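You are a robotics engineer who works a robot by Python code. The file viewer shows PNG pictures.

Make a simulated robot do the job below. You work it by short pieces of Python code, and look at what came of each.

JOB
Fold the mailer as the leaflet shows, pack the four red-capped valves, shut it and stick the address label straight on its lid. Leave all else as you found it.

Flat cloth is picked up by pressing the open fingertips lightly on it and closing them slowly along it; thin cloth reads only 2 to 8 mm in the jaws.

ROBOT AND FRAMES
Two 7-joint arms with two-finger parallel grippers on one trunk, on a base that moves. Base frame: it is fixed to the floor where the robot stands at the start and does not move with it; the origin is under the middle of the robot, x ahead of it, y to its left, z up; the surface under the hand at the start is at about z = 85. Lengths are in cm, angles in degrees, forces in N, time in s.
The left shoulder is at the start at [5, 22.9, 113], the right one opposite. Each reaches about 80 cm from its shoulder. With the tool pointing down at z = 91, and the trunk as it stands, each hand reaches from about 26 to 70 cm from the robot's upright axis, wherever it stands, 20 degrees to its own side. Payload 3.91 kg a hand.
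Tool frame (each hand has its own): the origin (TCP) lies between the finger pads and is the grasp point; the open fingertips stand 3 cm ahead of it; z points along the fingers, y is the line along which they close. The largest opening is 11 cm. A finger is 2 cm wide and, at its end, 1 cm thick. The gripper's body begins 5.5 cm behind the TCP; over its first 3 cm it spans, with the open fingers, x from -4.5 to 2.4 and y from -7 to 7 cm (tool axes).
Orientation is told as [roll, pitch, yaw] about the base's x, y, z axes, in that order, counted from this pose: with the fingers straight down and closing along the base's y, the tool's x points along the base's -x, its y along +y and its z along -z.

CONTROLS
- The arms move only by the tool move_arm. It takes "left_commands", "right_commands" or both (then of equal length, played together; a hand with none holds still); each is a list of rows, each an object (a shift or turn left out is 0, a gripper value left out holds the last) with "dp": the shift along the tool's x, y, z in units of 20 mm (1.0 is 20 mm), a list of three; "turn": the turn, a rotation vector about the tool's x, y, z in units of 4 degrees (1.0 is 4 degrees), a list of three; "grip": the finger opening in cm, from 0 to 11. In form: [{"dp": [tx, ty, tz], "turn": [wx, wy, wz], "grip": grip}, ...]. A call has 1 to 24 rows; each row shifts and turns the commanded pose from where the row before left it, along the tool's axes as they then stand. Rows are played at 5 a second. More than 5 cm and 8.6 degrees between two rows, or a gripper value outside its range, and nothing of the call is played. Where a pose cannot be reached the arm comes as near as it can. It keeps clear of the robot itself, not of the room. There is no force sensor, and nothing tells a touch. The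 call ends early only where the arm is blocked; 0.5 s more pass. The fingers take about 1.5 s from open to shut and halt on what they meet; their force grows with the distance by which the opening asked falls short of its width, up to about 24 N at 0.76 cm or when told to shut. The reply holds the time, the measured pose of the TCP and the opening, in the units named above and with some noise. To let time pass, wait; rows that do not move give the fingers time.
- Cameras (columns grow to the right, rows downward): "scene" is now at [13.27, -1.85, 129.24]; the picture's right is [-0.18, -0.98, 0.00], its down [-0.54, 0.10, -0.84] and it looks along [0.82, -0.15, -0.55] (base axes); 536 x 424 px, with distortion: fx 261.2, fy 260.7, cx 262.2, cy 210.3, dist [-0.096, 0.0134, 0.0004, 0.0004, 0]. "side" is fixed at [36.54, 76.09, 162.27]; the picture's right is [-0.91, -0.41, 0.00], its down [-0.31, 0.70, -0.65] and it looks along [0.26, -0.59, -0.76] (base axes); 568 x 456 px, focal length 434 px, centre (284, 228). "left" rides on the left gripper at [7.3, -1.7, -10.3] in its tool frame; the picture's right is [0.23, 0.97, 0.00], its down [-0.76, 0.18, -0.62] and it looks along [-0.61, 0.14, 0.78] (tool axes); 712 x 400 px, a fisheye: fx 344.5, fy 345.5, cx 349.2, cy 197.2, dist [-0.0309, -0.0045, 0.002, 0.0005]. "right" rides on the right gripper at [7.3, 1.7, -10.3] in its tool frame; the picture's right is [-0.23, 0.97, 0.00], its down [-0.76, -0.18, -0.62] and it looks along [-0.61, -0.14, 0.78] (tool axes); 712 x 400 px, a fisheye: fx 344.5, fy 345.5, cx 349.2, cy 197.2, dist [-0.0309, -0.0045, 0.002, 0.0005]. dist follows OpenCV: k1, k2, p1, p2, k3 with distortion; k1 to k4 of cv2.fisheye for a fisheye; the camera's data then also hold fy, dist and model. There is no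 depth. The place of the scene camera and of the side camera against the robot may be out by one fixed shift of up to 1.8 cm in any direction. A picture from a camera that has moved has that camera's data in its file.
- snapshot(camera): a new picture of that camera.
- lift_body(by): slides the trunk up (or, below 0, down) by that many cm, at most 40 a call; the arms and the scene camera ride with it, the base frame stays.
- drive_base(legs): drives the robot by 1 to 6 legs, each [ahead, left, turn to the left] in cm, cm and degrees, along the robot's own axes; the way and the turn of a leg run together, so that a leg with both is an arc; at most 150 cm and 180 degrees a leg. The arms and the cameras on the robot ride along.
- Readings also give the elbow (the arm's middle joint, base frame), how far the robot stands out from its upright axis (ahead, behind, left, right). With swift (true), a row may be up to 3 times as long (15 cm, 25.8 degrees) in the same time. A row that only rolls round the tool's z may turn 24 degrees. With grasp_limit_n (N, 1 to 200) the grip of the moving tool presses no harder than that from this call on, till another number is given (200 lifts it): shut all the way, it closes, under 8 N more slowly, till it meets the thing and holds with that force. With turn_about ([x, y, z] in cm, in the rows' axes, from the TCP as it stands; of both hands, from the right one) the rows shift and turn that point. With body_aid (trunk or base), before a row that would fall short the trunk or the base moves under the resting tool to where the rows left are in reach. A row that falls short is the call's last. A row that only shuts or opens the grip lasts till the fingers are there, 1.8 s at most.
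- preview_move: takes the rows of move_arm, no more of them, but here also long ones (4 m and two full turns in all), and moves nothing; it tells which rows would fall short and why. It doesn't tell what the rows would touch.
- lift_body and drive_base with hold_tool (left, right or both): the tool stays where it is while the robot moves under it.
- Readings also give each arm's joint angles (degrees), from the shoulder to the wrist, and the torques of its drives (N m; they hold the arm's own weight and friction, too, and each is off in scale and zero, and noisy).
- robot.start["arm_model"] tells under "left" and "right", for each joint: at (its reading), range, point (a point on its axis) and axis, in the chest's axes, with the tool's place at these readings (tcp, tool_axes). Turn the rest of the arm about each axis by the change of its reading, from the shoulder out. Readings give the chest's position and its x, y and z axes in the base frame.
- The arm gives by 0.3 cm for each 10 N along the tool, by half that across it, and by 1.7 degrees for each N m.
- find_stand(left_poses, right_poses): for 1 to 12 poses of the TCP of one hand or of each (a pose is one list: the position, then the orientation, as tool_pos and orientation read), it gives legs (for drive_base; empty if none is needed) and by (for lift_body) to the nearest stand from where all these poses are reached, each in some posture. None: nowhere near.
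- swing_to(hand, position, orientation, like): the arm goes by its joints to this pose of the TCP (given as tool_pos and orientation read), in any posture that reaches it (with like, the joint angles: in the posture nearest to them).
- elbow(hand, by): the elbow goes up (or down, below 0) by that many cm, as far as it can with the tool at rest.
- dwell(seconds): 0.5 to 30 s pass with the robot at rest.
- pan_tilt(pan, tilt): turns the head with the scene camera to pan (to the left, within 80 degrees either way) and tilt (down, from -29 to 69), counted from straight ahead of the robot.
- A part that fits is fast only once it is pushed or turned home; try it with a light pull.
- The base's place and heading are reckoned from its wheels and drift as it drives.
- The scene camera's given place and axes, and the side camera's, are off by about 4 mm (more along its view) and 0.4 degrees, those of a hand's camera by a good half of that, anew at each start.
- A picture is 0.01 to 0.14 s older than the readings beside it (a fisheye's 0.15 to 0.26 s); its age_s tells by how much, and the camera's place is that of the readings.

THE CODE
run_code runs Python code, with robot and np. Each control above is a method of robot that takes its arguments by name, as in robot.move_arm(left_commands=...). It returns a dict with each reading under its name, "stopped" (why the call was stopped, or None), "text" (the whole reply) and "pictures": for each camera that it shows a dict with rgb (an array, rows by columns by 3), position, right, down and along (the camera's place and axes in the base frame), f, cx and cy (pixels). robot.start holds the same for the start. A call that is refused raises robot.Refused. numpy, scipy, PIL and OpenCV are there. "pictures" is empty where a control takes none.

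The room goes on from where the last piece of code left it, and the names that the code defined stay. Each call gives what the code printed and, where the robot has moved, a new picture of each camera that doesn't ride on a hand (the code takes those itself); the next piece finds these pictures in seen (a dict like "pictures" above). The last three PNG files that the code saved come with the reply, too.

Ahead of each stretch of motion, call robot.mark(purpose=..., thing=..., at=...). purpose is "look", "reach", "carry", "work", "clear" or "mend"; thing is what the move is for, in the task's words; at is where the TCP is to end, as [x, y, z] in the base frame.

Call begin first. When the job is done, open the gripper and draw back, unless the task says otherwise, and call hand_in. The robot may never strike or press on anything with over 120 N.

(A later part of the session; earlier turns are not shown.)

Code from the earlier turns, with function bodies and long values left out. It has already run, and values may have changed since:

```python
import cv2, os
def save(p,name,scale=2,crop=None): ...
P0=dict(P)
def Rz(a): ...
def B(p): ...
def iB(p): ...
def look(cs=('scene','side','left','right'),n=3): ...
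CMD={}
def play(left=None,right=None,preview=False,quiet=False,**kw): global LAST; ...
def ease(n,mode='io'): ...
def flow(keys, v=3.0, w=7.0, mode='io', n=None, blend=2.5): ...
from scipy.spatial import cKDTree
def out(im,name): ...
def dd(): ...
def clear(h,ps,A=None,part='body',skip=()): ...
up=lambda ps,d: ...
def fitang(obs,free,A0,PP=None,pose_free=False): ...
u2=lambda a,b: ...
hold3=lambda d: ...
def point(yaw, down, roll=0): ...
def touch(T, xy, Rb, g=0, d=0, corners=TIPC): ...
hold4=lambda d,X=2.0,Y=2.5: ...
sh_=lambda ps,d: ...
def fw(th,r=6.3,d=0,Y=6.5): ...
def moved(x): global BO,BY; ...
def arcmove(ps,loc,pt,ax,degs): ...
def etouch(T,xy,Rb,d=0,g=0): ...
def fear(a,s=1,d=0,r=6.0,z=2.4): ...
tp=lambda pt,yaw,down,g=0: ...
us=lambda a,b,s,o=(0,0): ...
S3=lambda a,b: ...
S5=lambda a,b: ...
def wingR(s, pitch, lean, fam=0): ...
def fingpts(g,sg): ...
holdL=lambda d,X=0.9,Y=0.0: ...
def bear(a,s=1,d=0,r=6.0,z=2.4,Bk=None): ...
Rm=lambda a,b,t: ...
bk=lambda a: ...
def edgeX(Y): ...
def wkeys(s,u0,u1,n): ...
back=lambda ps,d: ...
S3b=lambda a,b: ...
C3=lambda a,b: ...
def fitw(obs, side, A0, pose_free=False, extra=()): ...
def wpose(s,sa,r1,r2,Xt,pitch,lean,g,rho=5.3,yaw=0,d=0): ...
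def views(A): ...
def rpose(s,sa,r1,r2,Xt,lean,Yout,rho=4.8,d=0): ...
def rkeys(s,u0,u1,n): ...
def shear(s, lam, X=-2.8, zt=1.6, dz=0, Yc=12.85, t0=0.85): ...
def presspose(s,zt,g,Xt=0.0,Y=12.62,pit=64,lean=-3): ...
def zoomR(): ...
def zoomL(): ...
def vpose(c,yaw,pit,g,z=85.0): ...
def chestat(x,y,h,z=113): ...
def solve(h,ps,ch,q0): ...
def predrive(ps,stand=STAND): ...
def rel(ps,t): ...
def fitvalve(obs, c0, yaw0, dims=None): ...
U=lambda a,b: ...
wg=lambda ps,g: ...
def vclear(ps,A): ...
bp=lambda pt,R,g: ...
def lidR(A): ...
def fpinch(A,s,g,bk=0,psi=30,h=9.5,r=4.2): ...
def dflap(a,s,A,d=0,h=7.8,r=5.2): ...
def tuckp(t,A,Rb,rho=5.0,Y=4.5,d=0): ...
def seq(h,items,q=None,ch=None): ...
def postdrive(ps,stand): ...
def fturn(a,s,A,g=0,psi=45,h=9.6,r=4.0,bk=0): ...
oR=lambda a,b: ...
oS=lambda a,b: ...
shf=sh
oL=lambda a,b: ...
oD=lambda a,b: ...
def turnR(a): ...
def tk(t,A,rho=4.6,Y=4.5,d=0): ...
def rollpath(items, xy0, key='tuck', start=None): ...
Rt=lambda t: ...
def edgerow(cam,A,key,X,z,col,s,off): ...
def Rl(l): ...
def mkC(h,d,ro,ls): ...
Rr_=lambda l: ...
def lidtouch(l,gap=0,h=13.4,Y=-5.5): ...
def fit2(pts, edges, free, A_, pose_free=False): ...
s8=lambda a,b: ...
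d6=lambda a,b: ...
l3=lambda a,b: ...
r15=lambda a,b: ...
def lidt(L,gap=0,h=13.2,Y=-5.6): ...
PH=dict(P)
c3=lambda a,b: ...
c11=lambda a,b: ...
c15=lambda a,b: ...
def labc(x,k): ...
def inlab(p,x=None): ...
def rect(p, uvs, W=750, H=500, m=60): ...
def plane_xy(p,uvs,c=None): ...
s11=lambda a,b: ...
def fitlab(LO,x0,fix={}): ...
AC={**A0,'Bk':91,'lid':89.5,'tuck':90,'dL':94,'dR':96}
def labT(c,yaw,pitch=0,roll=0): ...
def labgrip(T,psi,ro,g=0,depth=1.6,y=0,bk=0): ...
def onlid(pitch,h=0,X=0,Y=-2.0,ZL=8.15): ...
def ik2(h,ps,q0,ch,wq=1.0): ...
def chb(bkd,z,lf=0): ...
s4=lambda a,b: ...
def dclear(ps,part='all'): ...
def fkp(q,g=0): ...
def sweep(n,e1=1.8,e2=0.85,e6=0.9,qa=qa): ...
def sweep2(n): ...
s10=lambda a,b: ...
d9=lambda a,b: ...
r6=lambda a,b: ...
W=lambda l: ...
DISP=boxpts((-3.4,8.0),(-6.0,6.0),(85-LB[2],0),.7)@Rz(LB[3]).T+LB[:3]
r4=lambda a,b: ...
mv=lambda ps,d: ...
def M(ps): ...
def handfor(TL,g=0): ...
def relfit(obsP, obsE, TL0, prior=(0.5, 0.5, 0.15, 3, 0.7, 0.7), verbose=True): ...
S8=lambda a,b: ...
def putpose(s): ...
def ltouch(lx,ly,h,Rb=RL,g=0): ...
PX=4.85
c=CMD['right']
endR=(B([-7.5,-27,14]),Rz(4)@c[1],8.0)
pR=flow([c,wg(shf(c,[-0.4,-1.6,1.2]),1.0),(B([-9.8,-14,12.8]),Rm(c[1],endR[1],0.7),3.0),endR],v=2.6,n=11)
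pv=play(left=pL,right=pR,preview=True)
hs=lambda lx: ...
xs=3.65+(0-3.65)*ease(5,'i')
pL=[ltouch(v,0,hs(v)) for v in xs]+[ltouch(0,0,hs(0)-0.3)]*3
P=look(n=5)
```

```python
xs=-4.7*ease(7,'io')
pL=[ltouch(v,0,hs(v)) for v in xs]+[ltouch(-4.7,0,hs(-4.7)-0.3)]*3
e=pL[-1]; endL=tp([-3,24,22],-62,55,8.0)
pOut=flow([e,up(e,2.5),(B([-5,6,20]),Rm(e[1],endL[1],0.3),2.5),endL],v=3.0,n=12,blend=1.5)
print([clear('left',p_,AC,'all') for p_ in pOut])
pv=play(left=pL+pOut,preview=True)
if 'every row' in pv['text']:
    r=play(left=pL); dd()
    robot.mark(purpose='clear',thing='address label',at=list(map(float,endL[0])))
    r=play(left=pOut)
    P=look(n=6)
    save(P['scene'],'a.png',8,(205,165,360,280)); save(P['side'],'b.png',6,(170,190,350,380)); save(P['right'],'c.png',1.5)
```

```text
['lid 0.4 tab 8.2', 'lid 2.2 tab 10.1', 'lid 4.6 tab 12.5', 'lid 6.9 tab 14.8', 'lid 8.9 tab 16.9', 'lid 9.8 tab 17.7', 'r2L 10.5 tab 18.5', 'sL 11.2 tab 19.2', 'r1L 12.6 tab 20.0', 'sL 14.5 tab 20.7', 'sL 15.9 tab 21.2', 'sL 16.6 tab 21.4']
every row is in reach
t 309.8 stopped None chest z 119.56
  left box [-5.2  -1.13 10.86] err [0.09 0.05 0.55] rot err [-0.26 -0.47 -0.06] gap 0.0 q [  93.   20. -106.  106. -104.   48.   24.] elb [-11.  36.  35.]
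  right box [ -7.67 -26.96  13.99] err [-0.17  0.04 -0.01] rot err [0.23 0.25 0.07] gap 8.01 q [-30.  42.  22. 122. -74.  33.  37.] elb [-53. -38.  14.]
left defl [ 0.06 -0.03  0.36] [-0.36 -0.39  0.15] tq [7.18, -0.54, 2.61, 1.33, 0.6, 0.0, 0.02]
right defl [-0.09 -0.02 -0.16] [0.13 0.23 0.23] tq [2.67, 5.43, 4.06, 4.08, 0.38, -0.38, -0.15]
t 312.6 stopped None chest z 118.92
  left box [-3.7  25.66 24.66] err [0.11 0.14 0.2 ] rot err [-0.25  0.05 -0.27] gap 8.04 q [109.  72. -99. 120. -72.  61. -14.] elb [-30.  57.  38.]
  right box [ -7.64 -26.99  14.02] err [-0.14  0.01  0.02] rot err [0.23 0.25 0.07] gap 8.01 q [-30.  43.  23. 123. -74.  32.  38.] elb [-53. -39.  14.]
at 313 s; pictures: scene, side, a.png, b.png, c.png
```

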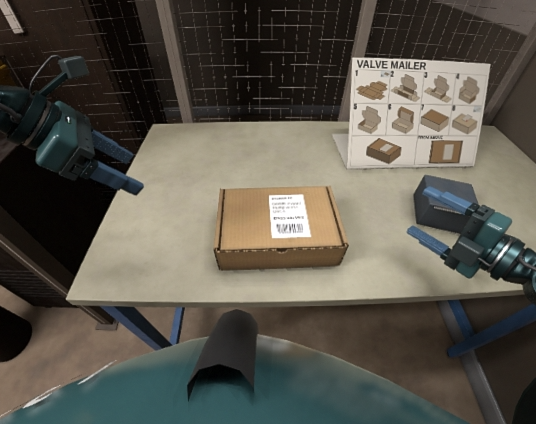

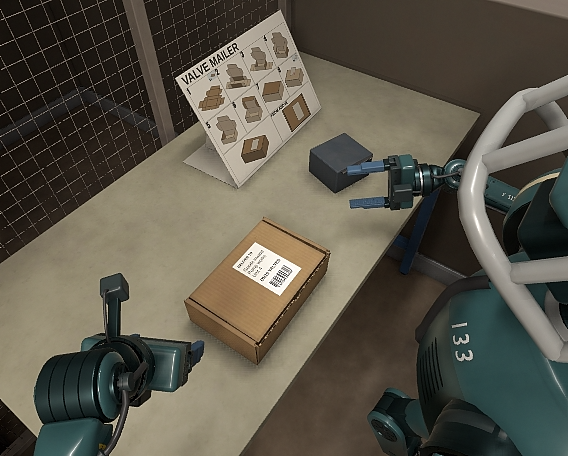

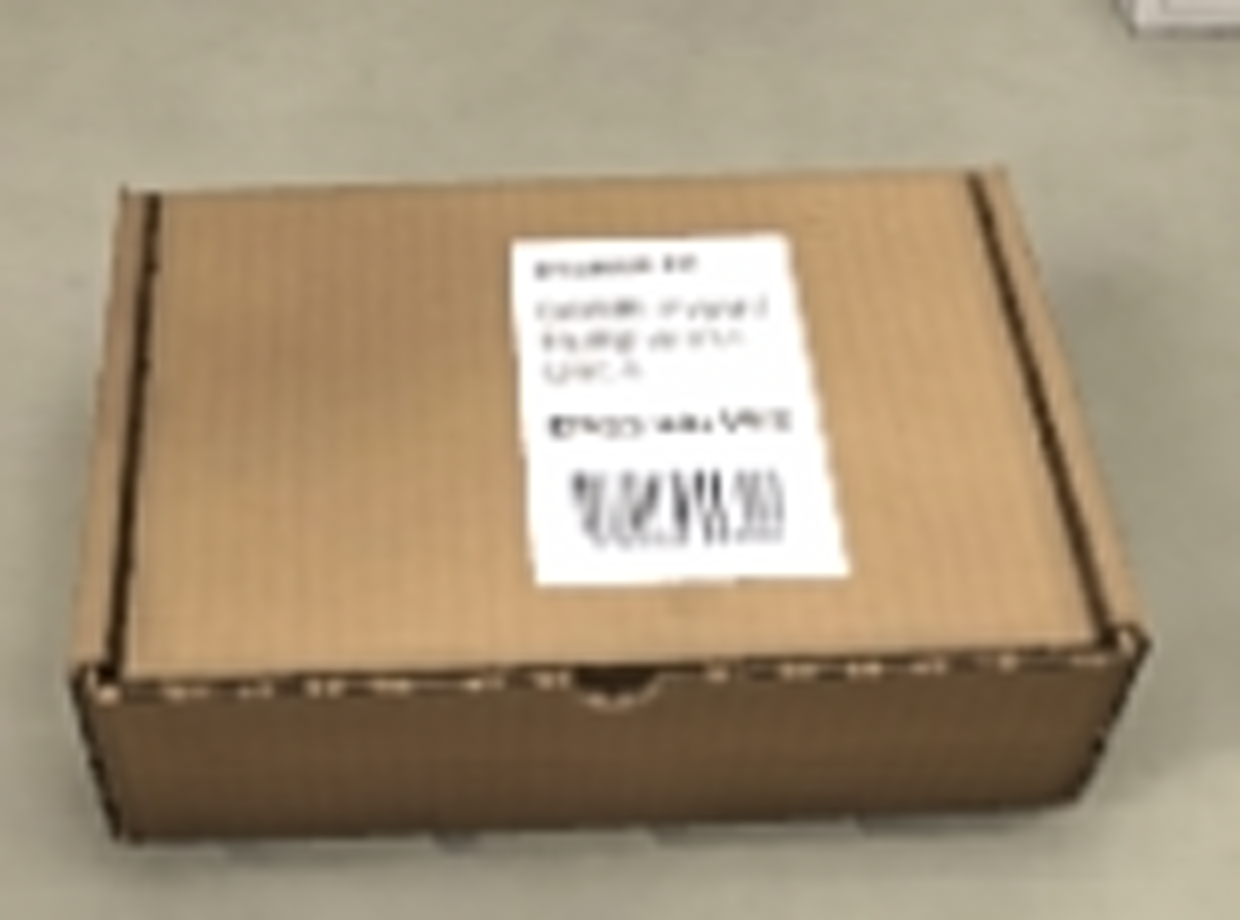

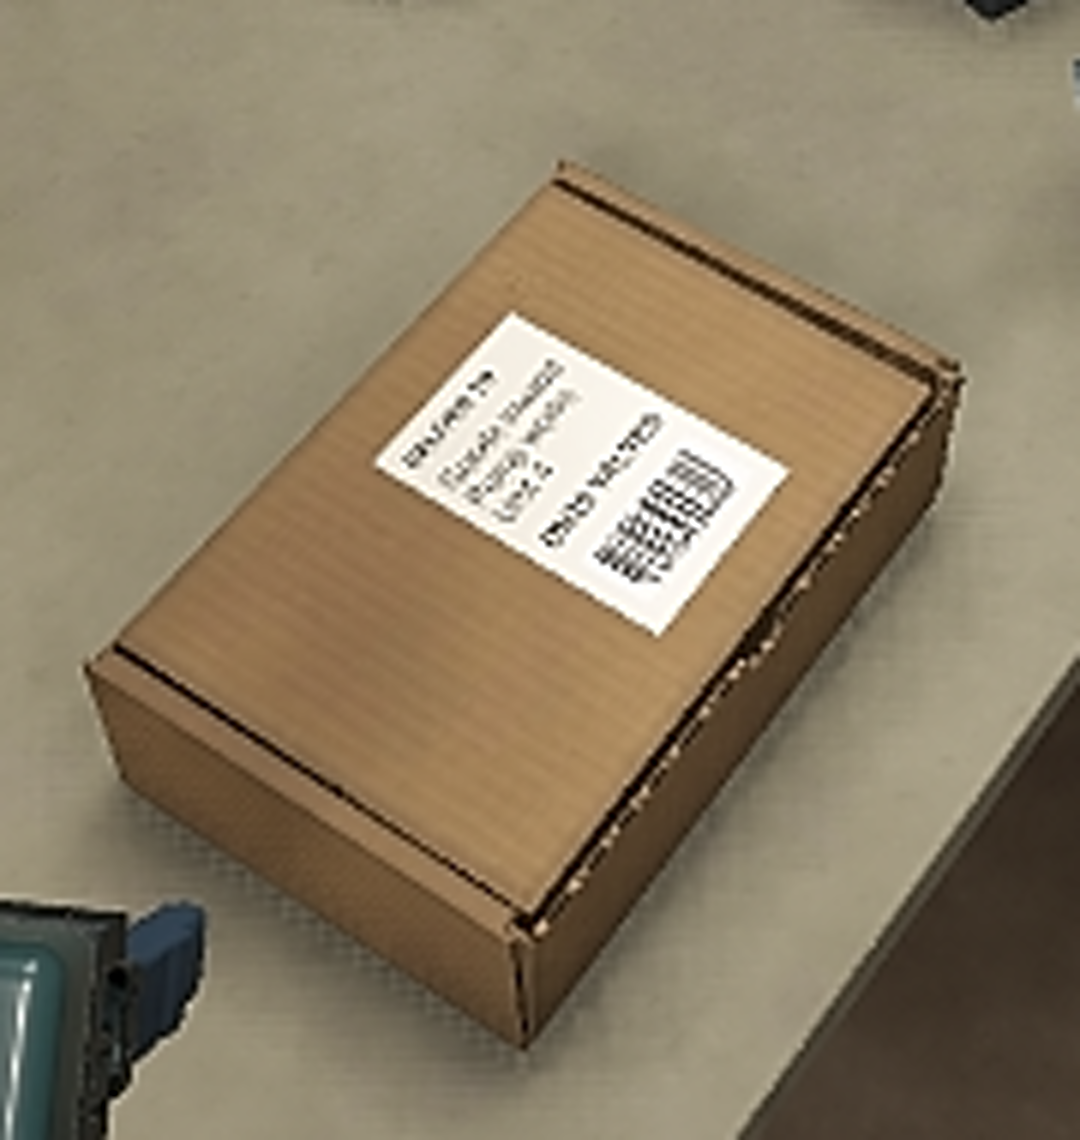

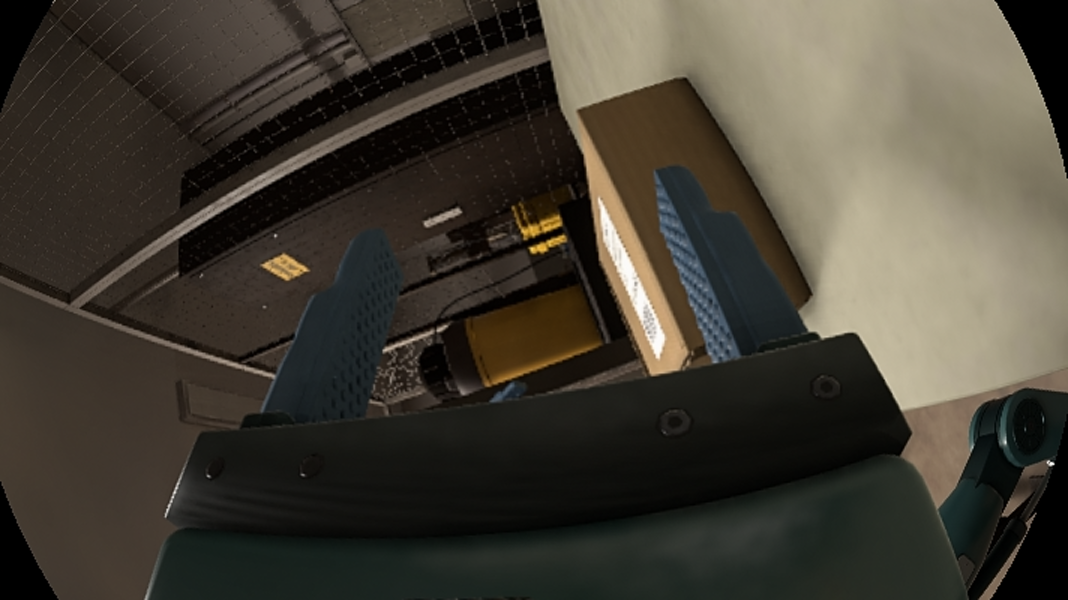

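```python
Pf=dict(P)
def lab_on_lid(p,lid,lab):
    xy=plane_xy(p,lid+lab); Hm=cv2.getPerspectiveTransform(np.float32(xy[:4]),np.float32([[8,11.55],[8,-11.55],[-8,-11.55],[-8,11.55]]))
    q=cv2.perspectiveTransform(np.float32(xy[4:]).reshape(-1,1,2),Hm)[:,0]; a=(q[0]+q[1]-q[2]-q[3]); b=(q[0]+q[3]-q[1]-q[2])
    print('centre',q.mean(0).round(2),'yaw',np.degrees([np.arctan2(a[1],a[0]),np.arctan2(-b[0],b[1])]).round(1),q.round(1).tolist())
lab_on_lid(P['scene'],[S8(162,194),S8(968,172),S8(1098,644),S8(126,676)],[S8(511,240),S8(786,233),S8(851,576),S8(537,587)])
lab_on_lid(P['side'],[d6(118,642),d6(553,185),d6(932,394),d6(525,914)],[d6(373,463),d6(513,311),d6(792,470),d6(659,637)])
r=robot.dwell(seconds=3); LAST=r
P=look(n=6)
d=np.abs(P['side']['rgb'].astype(int)-Pf['side']['rgb'].astype(int))[215:365,180:335].max(2); print('change on the box after 3 s: pixels >40:',int((d>40).sum()))
out(np.hstack([cv2.resize(P0['side']['rgb'][0:380,60:480],None,fx=1.6,fy=1.6),cv2.resize(P['side']['rgb'][0:380,60:480],None,fx=1.6,fy=1.6)]),'a.png')
save(P['left'],'b.png',1.5)
```

```text
centre [-0.01 -2.11] yaw [-0.1 -0. ] [[5.800000190734863, 1.7000000476837158], [5.800000190734863, -6.0], [-5.800000190734863, -5.900000095367432], [-5.800000190734863, 1.7000000476837158]]
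centre [-0.05 -2.29] yaw [0.2 0.3] [[5.699999809265137, 1.600000023841858], [5.699999809265137, -6.199999809265137], [-5.800000190734863, -6.199999809265137], [-5.800000190734863, 1.600000023841858]]
change on the box after 3 s: pixels >40: 14
at 316 s; pictures: scene, side, a.png, b.png
```

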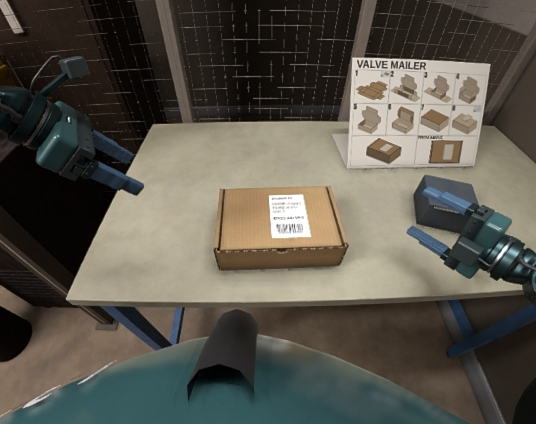

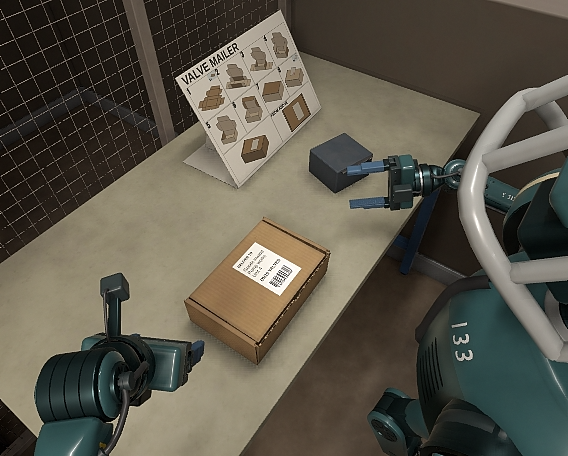

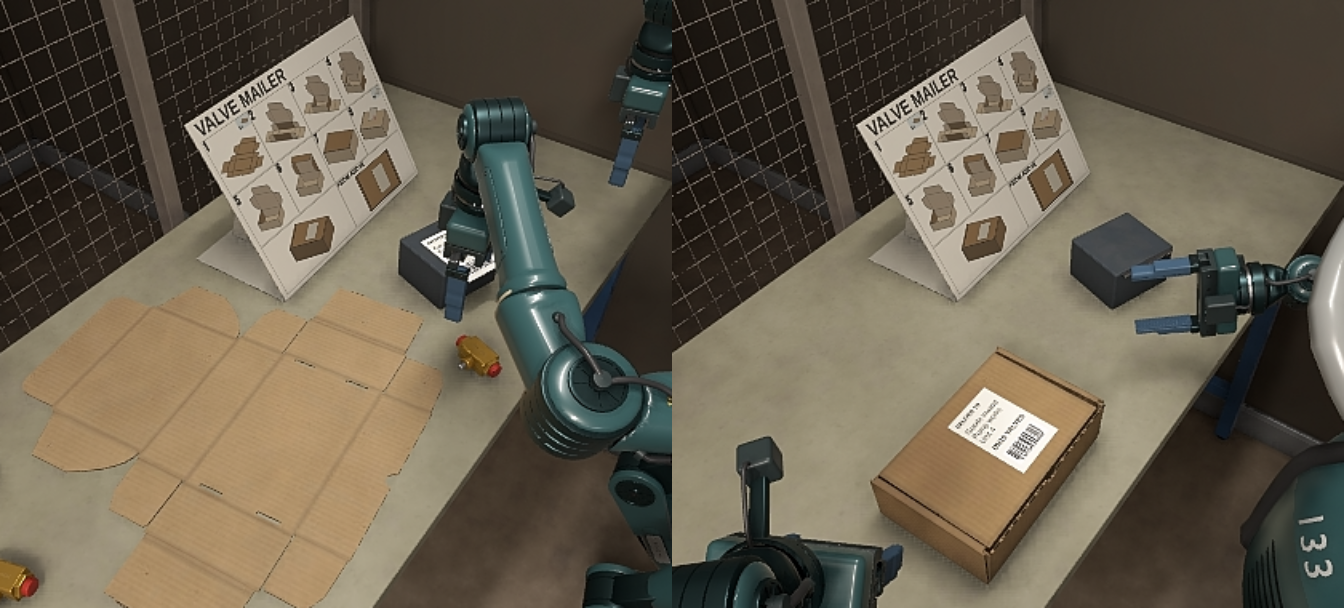

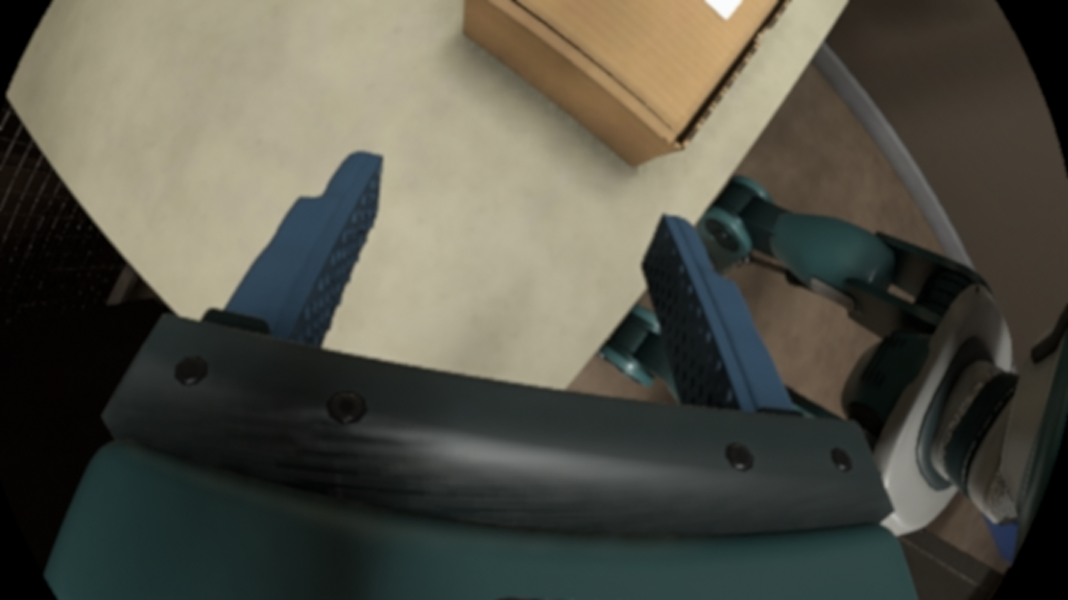

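```python
print(np.argwhere(d>40)+[215,180])
crop=lambda p:cv2.resize(p['rgb'][315:370,235:290],None,fx=8,fy=8,interpolation=cv2.INTER_CUBIC)
out(np.hstack([crop(PH['side']),crop(Pf['side']),crop(P['side'])]),'a.png')
def shift(a,b,box):
    f=lambda p:cv2.cvtColor(p['rgb'][box[1]:box[3],box[0]:box[2]],cv2.COLOR_RGB2GRAY).astype(np.float32)
    return cv2.findTransformECC(f(a),f(b),np.eye(2,3,dtype=np.float32),cv2.MOTION_TRANSLATION,(3,100,1e-6),None,3)[1][:,2].round(3)
print('label shift in px over the wait: side',shift(Pf['side'],P['side'],(228,238,305,300)),'scene',shift(Pf['scene'],P['scene'],(262,191,318,243)),'leaflet (ref)',shift(Pf['scene'],P['scene'],(360,70,470,160)))
```

```text
[[341 182]
 [341 184]
 [341 185]
 [341 186]
 [341 187]
 [344 191]
 [350 203]
 [353 203]
 [355 185]
 [356 201]
 [358 200]
 [360 200]
 [361 199]
 [364 184]]
label shift in px over the wait: side [-0.  0.] scene [-0.    0.03] leaflet (ref) [ 0.01 -0.02]
at 316 s; pictures: a.png
```

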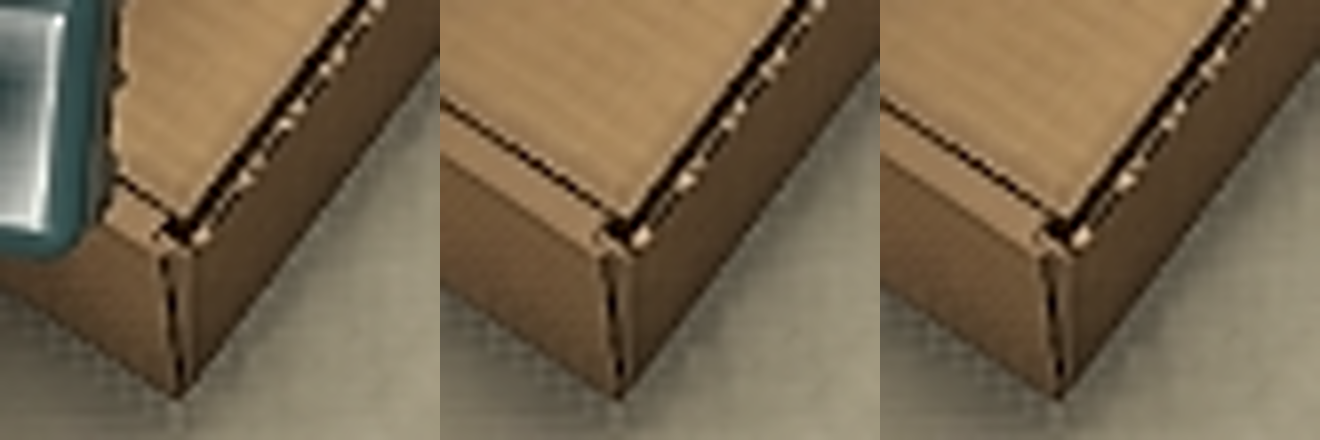

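Request:
hand_in()

```text
Handed in.
```

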